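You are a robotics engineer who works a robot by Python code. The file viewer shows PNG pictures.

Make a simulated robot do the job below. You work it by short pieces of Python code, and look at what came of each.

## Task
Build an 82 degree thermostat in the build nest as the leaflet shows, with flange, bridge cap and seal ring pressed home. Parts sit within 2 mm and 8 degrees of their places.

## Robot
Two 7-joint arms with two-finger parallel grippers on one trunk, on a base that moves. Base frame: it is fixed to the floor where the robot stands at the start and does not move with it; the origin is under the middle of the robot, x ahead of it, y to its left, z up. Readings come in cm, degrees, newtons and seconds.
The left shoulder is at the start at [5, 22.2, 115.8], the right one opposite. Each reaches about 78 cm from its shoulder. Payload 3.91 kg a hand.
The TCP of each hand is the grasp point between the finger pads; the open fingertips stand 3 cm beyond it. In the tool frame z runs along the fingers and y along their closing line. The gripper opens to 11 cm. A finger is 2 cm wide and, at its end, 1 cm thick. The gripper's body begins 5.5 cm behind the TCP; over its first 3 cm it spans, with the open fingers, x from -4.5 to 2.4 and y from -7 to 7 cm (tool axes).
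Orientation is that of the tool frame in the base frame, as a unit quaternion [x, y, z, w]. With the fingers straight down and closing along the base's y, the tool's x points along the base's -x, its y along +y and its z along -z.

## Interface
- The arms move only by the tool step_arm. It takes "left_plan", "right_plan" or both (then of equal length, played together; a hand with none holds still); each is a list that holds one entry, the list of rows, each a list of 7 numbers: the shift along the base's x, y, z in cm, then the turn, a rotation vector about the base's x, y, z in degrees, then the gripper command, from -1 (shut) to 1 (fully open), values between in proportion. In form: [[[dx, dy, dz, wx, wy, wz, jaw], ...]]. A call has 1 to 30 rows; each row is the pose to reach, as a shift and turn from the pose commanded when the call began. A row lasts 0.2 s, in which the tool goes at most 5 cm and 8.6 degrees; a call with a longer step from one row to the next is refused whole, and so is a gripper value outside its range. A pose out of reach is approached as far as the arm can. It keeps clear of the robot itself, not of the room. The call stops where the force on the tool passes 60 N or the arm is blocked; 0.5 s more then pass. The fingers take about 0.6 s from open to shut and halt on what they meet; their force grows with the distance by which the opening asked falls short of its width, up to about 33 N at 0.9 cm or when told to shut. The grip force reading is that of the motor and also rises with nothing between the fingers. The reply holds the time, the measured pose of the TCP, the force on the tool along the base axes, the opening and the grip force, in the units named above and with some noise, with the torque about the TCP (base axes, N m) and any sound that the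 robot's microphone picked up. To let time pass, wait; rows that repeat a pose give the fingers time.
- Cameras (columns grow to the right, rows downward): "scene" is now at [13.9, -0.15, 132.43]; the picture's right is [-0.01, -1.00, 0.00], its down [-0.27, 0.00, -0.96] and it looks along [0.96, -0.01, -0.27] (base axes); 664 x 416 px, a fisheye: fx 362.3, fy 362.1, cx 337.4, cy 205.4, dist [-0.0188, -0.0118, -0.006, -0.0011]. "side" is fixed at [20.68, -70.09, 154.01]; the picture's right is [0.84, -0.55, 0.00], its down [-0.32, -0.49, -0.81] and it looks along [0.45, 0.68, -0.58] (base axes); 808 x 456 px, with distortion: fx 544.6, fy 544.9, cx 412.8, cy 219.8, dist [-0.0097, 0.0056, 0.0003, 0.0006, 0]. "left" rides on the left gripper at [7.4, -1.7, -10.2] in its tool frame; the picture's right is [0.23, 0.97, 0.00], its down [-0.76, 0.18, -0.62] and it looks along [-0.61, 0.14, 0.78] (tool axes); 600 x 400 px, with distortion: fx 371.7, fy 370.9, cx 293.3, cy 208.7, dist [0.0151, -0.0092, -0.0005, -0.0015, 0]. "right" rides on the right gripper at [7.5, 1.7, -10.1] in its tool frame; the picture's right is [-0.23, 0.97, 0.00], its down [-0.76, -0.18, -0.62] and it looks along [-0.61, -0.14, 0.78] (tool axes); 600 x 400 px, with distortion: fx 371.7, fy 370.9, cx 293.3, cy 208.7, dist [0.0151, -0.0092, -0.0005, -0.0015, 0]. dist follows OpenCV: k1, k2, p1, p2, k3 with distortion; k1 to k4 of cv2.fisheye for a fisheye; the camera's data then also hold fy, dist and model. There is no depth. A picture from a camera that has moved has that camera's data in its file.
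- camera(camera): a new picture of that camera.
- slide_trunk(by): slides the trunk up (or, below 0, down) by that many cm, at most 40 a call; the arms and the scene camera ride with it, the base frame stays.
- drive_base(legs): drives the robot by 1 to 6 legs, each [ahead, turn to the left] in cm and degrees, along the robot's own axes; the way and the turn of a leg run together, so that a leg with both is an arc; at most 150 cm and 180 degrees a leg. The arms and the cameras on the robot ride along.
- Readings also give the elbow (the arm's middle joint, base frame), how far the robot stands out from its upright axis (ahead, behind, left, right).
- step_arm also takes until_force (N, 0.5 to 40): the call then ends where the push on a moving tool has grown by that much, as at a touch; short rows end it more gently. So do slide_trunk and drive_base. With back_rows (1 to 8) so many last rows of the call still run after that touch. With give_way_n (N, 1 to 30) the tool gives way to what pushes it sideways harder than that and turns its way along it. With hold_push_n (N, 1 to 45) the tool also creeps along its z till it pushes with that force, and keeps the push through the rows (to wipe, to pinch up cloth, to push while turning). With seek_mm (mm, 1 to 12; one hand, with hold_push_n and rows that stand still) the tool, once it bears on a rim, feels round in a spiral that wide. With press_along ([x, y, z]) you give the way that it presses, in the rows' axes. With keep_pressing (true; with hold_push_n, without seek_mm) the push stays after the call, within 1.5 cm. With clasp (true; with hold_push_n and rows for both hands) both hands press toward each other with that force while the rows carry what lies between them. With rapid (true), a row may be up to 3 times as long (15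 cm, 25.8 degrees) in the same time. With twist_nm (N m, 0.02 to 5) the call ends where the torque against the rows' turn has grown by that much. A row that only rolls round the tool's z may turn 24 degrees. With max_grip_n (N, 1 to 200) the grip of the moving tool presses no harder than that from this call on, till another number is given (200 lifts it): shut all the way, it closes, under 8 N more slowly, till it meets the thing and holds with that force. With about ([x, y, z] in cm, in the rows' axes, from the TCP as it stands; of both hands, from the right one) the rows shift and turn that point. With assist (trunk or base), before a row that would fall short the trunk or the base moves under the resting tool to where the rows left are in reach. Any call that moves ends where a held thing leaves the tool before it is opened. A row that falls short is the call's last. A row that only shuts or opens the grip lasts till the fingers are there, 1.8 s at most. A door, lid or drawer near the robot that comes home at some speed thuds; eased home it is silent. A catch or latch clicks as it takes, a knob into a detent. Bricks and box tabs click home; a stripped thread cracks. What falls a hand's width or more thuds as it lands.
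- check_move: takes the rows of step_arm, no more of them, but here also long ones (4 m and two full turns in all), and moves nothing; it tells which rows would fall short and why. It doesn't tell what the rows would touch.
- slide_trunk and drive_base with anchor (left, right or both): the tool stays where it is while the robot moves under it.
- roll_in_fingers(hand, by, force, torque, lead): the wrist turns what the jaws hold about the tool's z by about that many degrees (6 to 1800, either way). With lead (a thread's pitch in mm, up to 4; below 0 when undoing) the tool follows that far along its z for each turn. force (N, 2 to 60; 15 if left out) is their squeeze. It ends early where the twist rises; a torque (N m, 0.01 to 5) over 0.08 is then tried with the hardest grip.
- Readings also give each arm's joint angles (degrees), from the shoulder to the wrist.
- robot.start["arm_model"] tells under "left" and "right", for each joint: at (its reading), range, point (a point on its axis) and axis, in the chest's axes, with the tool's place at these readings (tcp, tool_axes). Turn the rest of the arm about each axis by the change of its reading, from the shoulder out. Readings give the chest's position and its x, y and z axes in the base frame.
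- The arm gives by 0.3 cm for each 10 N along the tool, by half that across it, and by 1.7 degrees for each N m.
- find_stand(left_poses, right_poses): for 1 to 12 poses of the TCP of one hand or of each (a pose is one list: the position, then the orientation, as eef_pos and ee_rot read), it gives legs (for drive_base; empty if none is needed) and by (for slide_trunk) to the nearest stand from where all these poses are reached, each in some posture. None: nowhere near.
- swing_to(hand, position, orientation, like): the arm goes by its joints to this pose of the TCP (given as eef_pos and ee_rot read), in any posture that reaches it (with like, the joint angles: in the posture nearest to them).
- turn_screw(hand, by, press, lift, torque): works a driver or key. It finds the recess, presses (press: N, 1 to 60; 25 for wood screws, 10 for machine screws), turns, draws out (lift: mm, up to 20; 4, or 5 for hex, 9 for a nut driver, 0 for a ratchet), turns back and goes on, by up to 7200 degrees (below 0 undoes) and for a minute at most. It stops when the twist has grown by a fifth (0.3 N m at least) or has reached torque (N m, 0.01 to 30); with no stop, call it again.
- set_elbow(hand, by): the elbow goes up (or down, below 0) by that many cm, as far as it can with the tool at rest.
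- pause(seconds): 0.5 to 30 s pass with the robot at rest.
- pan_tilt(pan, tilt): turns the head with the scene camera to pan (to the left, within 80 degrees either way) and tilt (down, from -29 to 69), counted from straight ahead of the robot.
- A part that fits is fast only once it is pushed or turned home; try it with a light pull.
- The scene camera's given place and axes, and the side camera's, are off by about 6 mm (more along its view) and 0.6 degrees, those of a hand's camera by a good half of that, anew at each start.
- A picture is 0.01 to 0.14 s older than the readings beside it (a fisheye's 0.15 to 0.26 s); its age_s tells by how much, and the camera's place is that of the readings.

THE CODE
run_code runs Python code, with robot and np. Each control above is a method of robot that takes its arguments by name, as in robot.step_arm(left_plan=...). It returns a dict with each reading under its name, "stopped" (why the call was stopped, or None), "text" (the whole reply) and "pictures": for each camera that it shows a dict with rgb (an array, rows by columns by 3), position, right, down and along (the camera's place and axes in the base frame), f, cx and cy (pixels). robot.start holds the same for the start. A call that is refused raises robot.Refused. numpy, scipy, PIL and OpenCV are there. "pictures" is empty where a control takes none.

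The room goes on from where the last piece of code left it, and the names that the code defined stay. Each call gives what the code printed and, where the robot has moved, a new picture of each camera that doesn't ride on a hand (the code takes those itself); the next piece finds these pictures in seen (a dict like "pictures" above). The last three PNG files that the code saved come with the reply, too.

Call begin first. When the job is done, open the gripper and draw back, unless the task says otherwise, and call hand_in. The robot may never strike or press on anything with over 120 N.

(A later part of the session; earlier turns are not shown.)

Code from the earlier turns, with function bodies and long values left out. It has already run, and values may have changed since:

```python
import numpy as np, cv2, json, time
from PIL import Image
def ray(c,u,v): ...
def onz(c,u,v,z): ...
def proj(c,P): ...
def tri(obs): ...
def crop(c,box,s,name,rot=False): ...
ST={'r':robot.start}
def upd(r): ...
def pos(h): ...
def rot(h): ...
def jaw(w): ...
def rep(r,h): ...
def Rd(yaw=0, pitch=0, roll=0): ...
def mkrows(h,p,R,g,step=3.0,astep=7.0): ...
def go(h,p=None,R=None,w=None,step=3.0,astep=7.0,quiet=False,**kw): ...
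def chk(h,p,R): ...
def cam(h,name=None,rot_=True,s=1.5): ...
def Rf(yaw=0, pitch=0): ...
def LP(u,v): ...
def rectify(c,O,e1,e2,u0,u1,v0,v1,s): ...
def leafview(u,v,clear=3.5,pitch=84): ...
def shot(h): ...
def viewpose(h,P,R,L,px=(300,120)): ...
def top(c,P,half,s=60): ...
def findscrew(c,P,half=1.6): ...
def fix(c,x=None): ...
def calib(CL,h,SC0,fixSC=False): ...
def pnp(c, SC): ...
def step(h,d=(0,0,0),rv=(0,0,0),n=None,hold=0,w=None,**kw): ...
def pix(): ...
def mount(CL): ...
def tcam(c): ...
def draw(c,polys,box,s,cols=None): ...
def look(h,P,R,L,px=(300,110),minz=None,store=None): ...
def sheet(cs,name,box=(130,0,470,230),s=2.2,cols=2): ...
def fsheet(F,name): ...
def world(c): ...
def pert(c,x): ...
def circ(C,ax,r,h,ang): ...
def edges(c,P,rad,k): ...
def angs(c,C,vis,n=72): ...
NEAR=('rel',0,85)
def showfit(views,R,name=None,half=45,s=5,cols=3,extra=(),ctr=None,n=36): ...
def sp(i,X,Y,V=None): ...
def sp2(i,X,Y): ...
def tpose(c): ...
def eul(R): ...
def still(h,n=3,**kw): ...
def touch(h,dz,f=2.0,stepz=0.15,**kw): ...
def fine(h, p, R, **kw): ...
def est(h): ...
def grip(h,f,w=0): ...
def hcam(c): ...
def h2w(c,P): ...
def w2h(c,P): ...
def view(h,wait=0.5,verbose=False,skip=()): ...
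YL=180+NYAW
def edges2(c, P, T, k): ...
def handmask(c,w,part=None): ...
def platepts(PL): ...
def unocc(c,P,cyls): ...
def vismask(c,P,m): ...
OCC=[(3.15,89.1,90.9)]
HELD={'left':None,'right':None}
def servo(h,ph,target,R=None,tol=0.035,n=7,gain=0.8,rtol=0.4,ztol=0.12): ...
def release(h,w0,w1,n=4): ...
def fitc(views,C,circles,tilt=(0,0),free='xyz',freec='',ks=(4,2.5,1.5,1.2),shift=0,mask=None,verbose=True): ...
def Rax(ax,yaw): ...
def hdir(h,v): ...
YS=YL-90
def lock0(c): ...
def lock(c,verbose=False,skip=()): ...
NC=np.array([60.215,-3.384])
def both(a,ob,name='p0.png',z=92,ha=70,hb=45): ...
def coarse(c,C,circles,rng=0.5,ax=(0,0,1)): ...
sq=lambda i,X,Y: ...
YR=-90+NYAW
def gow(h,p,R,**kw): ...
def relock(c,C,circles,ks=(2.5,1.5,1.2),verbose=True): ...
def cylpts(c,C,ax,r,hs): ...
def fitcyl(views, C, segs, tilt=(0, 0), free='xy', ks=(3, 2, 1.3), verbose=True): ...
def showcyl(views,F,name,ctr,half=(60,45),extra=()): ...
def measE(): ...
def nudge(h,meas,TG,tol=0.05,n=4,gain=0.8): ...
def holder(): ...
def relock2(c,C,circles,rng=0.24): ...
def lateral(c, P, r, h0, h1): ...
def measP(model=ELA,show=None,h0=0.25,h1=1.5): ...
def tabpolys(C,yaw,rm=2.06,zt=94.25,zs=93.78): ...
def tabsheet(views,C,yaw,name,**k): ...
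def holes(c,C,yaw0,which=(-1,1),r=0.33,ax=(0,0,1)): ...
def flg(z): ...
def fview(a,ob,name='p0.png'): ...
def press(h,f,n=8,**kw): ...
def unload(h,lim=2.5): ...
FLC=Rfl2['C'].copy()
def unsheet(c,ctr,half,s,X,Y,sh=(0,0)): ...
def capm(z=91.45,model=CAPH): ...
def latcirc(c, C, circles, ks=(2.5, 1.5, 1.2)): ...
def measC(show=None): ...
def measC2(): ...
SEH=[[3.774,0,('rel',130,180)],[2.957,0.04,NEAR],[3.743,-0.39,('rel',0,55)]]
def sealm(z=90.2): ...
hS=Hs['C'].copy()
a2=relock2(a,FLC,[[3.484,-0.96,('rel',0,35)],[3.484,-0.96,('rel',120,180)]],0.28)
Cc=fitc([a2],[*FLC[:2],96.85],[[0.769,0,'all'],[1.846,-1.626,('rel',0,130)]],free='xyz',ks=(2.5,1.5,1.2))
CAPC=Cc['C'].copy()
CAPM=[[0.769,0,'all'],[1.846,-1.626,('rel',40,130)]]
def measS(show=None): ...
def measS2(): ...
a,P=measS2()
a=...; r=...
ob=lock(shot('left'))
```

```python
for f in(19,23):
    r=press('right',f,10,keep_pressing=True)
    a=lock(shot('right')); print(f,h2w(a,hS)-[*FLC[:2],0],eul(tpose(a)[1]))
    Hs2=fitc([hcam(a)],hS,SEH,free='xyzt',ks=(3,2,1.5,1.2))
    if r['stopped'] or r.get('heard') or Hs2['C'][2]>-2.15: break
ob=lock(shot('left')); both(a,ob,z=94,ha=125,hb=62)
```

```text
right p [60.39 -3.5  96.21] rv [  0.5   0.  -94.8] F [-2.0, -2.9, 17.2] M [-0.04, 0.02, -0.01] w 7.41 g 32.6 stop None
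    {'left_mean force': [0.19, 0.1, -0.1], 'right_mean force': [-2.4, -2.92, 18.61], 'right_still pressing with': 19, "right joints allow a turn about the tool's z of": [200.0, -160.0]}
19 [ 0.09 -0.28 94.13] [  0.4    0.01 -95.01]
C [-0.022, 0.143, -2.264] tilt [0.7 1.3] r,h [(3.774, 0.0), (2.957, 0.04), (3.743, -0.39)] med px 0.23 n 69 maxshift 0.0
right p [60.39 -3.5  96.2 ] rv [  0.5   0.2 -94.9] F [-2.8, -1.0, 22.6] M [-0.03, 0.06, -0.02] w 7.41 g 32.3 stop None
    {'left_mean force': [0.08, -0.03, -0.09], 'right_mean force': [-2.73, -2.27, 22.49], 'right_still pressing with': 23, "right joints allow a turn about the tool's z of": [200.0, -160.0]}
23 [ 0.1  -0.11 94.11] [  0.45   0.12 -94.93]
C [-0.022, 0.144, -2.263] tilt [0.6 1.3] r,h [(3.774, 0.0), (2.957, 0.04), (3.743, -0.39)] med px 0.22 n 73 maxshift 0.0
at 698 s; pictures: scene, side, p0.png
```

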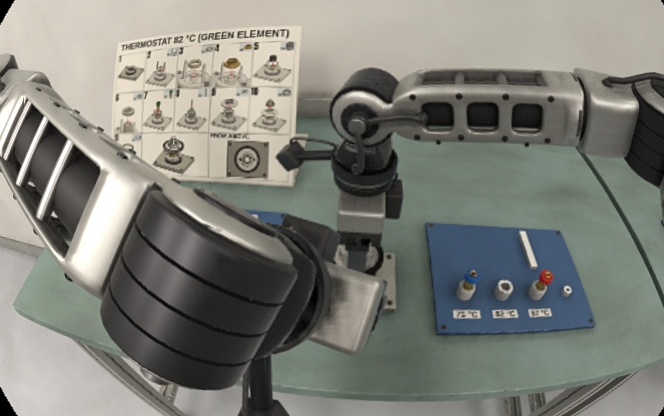

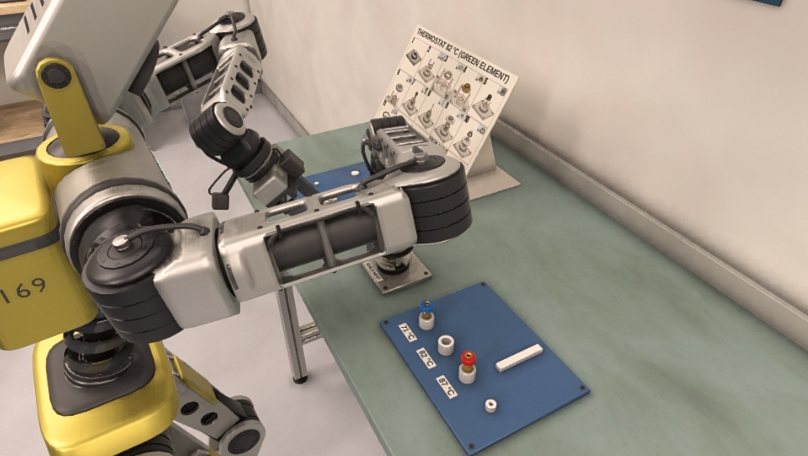

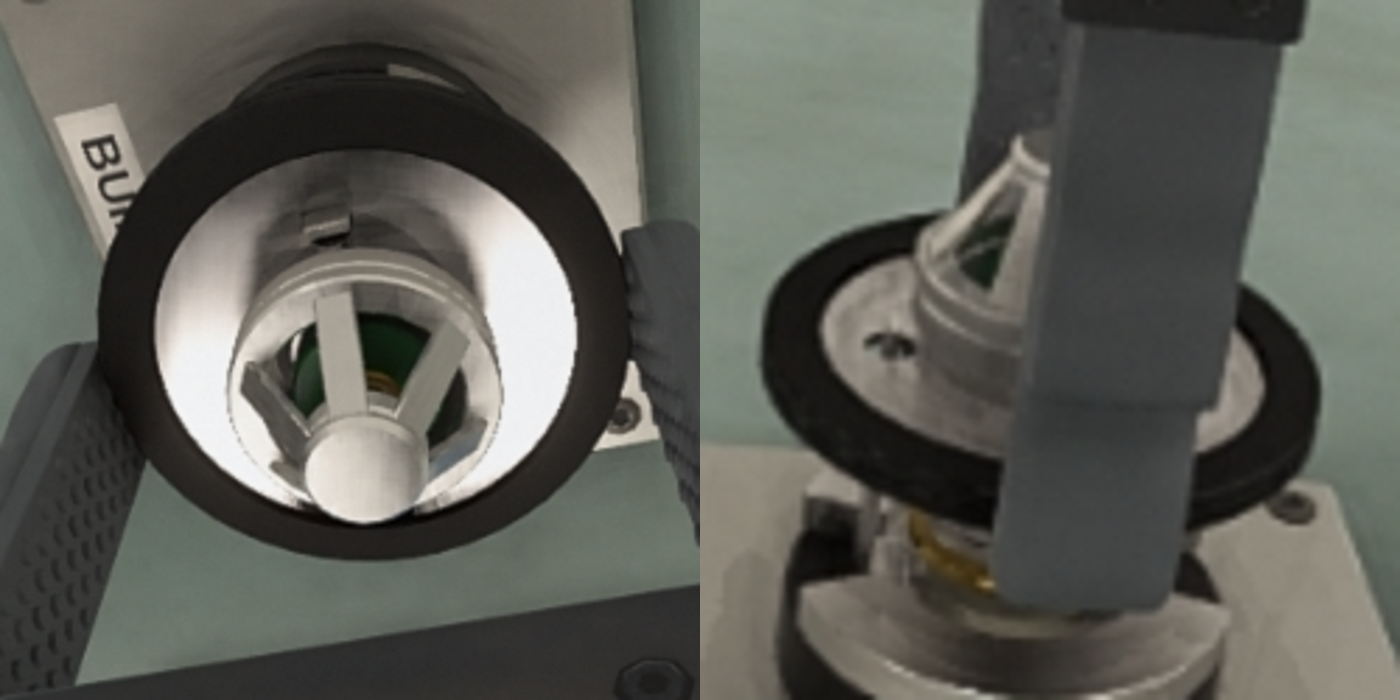

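```python
LOG=[]
def upd(r):
    if r.get('heard'): print('   HEARD',r['heard']); LOG.append((r.get('clock'),r['heard']))
    if 'left_eef_pos' in r or 'right_eef_pos' in r: ST['r']={**ST['r'],**r}
    return r
unload('right',2.0)
oA=lock(shot('left')); aA=lock(shot('right')); zA=pos('right')
r=step('right',(0,0,0.38),n=8,until_force=4); rep(r,'right')
r=upd(robot.pause(seconds=1.0)); print(r['right_mean force'],pos('right')-zA)
oB=lock(shot('left')); aB=lock(shot('right'))
ims=[]
for c in(oA,oB):
    u,v=np.round(proj(oA,[*NC,93.2])[0]).astype(int); ims.append(draw(c,[],(u-62,v-62,u+62,v+62),5.6)[::-1,::-1])
Image.fromarray(np.hstack(ims)).save('p0.png')
for c in(aA,aB): fitc([hcam(c)],coarse(hcam(c),[0,0.14,0.4],CAPM,0.4),CAPM,free='xy',ks=(1.5,1.2))
```

```text
force [-2.66, -1.87, 22.82] [60.39 -3.5  96.2 ]
  force [-2.36, -2.4, 15.23] [60.4  -3.49 96.21]
  force [-2.28, -2.06, 11.0] [60.4  -3.48 96.21]
  force [-1.38, 0.86, 7.11] [60.4  -3.49 96.21]
  force [-0.64, 1.4, 3.62] [60.4  -3.5  96.21]
  force [-0.28, 1.13, 3.69] [60.4  -3.51 96.21]
  force [1.71, 0.06, 2.45] [60.37 -3.49 96.21]
  force [0.64, 1.45, 2.44] [60.37 -3.52 96.22]
right p [60.31 -3.58 96.6 ] rv [  0.1  -0.1 -94.9] F [-0.2, 0.1, -3.0] M [0.01, 0.0, 0.03] w 7.41 g 32.5 stop None
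[0.26, 0.14, -2.6] [-0.13  0.05  0.36]
C [0.08, 0.186, 0.4] tilt [0. 0.] r,h [(0.769, 0.0), (1.846, -1.626)] med px 0.45 n 90 maxshift 0.0
C [0.083, 0.19, 0.4] tilt [0. 0.] r,h [(0.769, 0.0), (1.846, -1.626)] med px 0.42 n 87 maxshift 0.0
at 710 s; pictures: scene, side, p0.png
```

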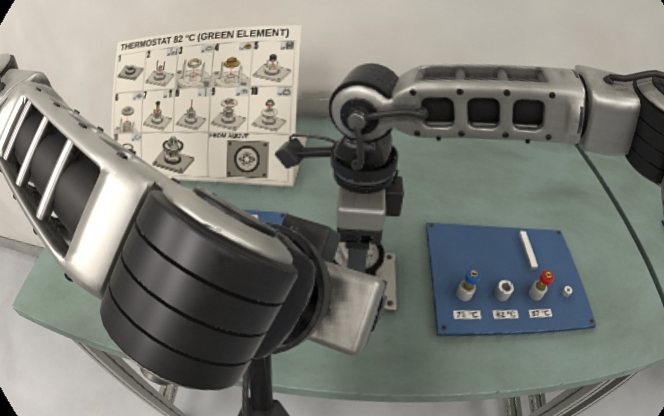

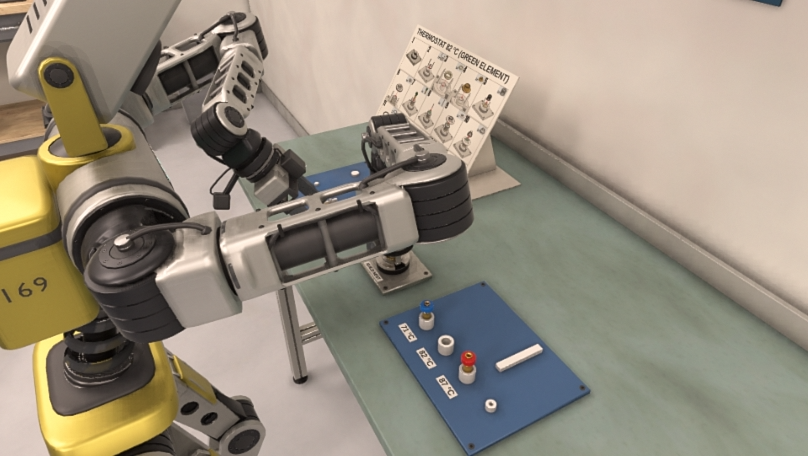

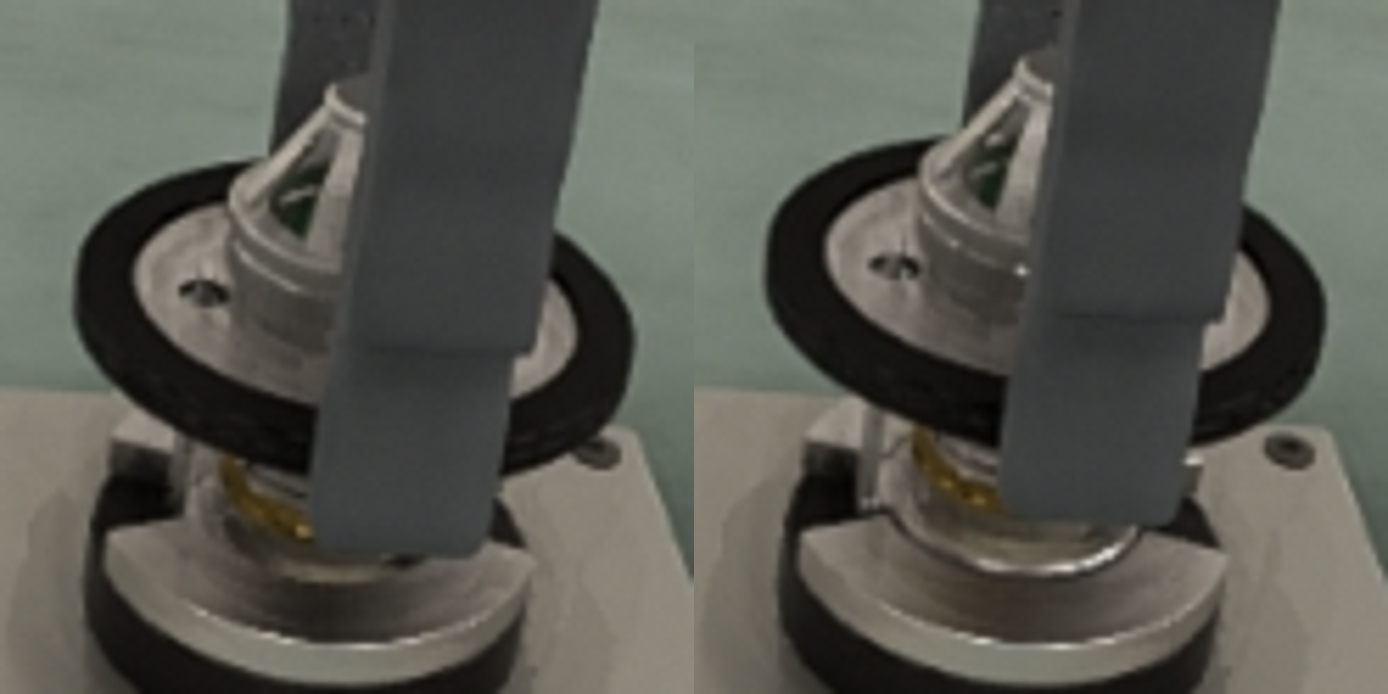

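```python
r=touch('right',0.7,f=4.0,stepz=0.04)
r=upd(robot.pause(seconds=0.6)); print(r['right_mean force'],pos('right')-zA)
if r['right_mean force'][2]<-1.0:
    r=step('right',(0,0,-0.08),n=2,hold=2); r=upd(robot.pause(seconds=0.6)); print(r['right_mean force'],pos('right')-zA)
release('right',7.4,10.0,4); HELD['right']=None
r=step('right',(0,0,6),n=6); rep(r,'right')
go('right',[58,-30,110],Rd(YR),quiet=True,w=11)
OCC[:]=[(3.15,89.1,90.9),(2.3,90.9,93.7),(3.85,93.6,94.2),(1.9,93.9,95.4),(1.2,95.4,97.1)]
O1=view('left',verbose=True)
go('left',[53,6,106],Rd(30,10),quiet=True,w=11)
go('left',[60.2,-4.5,103.5],Rd(YS),quiet=True); A1=view('left',verbose=True)
go('left',[61.5,-3.4,103.5],Rd(YL),quiet=True); A2=view('left',verbose=True)
Vz=[A1,A2,O1]
SEF=[[3.774,0,('rel',100,180),(0,1)],[2.957,0.04,NEAR],[3.743,-0.39,('rel',0,70)],[3.774,0,('rel',90,130),(2,)]]
Rz1=fitc(Vz,[60.22,-3.38,94.1],SEF,free='xyzt',ks=(3,2,1.5,1.2))
Rz2=fitc(Vz,[60.22,-3.38,96.9],[[0.769,0,'all'],[1.846,-1.626,('rel',0,120)]],free='xyzt',ks=(3,2,1.5,1.2))
ex=[circ(Rz2['C'],Rz2['ax'],r_,h_,np.arange(0,360,20))[0] for r_,h_,_ in Rz2['circles']]
showfit(Vz,Rz1,'p0.png',half=85,s=3.2,n=24,extra=ex)
u,v=np.round(proj(O1,[*NC,93.2])[0]).astype(int); Image.fromarray(draw(O1,[],(u-65,v-65,u+65,v+65),6)[::-1,::-1]).save('p1.png')
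```

```text
right p [60.38 -3.56 96.25] rv [  0.2  -0.1 -94.8] F [0.4, -0.3, 0.6] M [0.02, -0.04, 0.02] w 7.41 g 32.1 stop stopped in row 17 (right hand): the force on the tool changed by as much as was asked; the commanded pose now lies on the row's line, as far along as the tool got
[-0.01, 0.18, 0.43] [-0.07  0.07  0.01]
right p [60.38 -3.56 96.24] rv [  0.3  -0.1 -94.8] F [0.5, 0.4, -0.1] M [0.01, 0.01, 0.01] w 10.03 g 0.1 stop None
right p [ 60.29  -3.53 102.17] rv [  0.3  -0.1 -94.8] F [0.1, -0.5, 0.0] M [0.0, 0.01, 0.0] w 10.03 g 0.0 stop None
lock (3, 51) [ 0.06  0.03 -0.02  0.08 -0.18 -0.02] med 0.58
lock (1, 38) [-0.01  0.03 -0.05  0.03 -0.01  0.11] med 0.18
lock (2, 42) [-0.03  0.03 -0.    0.04  0.04 -0.02] med 0.09
C [60.248, -3.404, 93.971] tilt [ 0.  -0.7] r,h [(3.774, 0.0), (2.957, 0.04), (3.743, -0.39), (3.774, 0.0)] med px 0.39 n 231 maxshift 0.0
C [60.238, -3.396, 96.793] tilt [-0.1 -0.2] r,h [(0.769, 0.0), (1.846, -1.626)] med px 0.21 n 336 maxshift 0.0
at 729 s; pictures: scene, side, p0.png, p1.png
```

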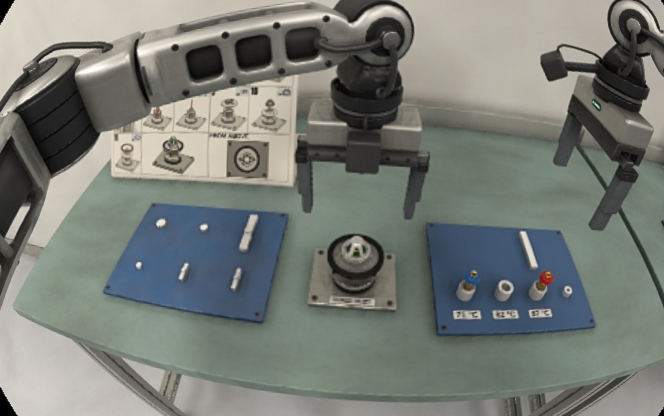

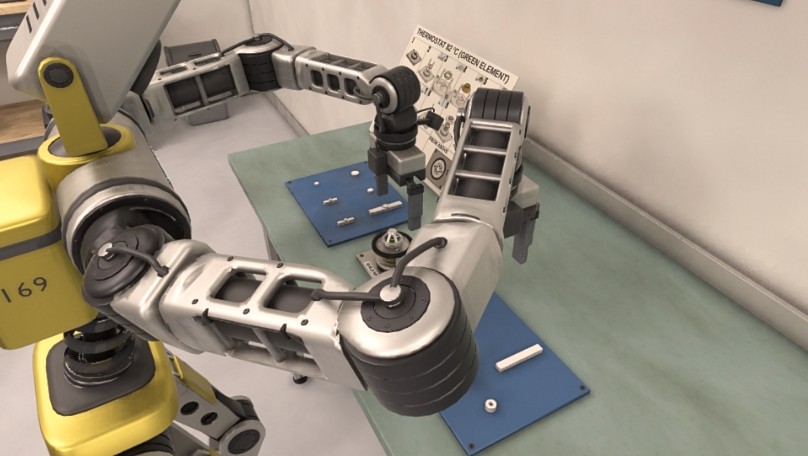

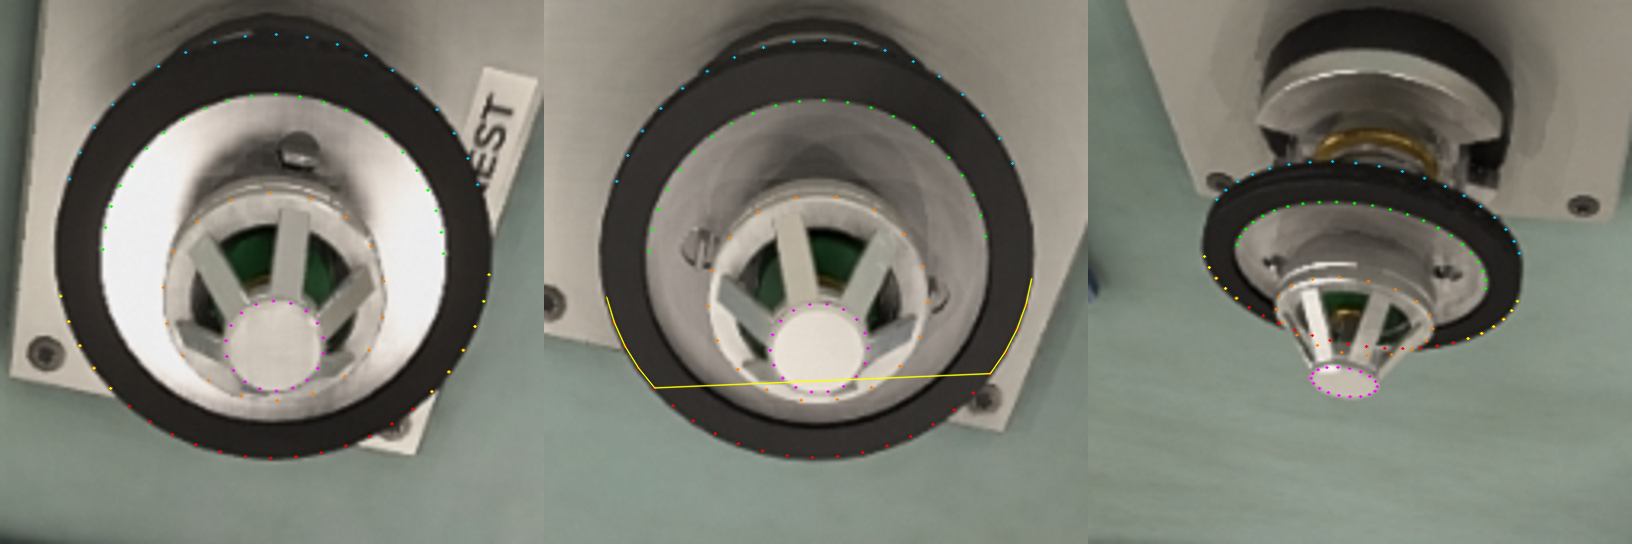

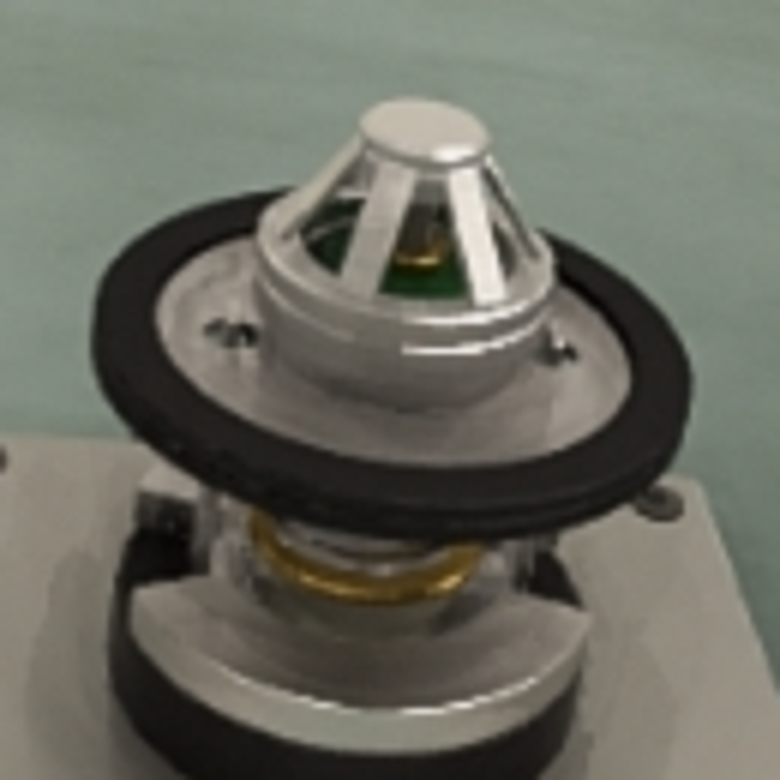

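```python
go('left',[58,14,111],Rd(130),quiet=True,w=11)
go('left',[52,28,112],Rd(90))
go('right',[52,-32,113],Rd(YR),w=11)
upd(robot.pause(seconds=2)); print(LOG)
c=robot.camera(camera='scene')['pictures']['scene']; crop(c,(90,180,620,350),2.6,'p0.png')
```

```text
left p [ 51.78  28.01 112.12] rv [-0.5  0.  90.2] F [0.1, 0.9, -0.6] M [0.0, 0.01, -0.03] w 11.0 g 0.0 stop None
right p [ 51.92 -32.07 113.03] rv [ -0.    0.2 -94.8] F [-0.2, 0.8, -1.0] M [0.04, 0.01, -0.01] w 10.98 g 0.0 stop None
[]
at 736 s; pictures: scene, side, p0.png
```

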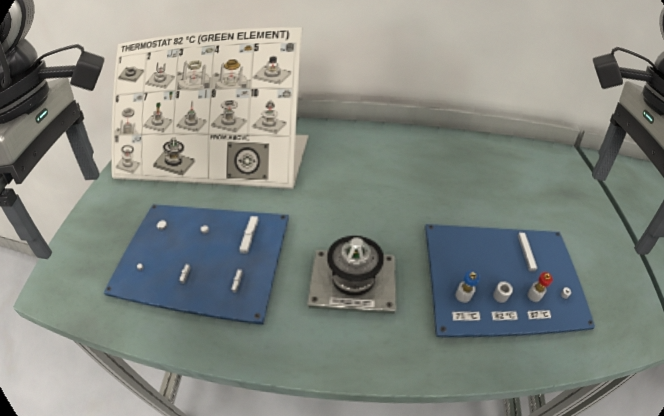

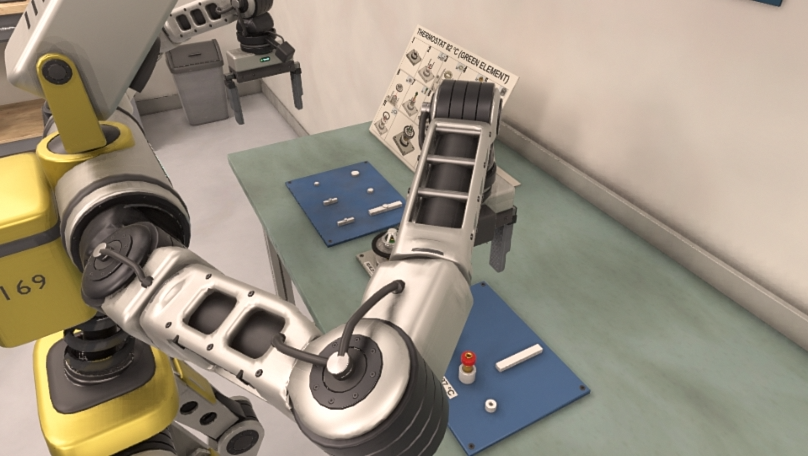

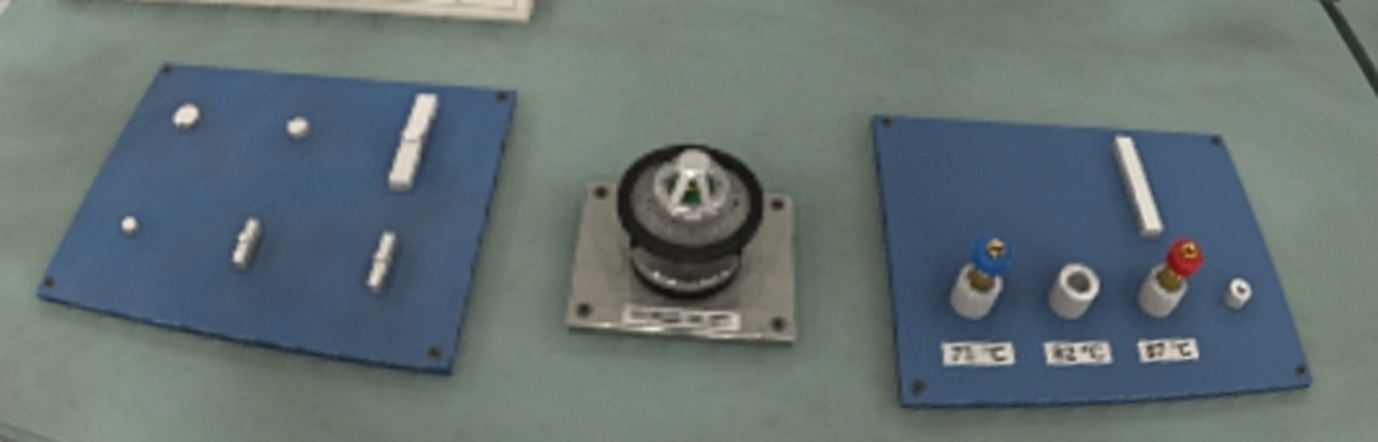

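Request:
hand_in()

```text
Handed in.
```

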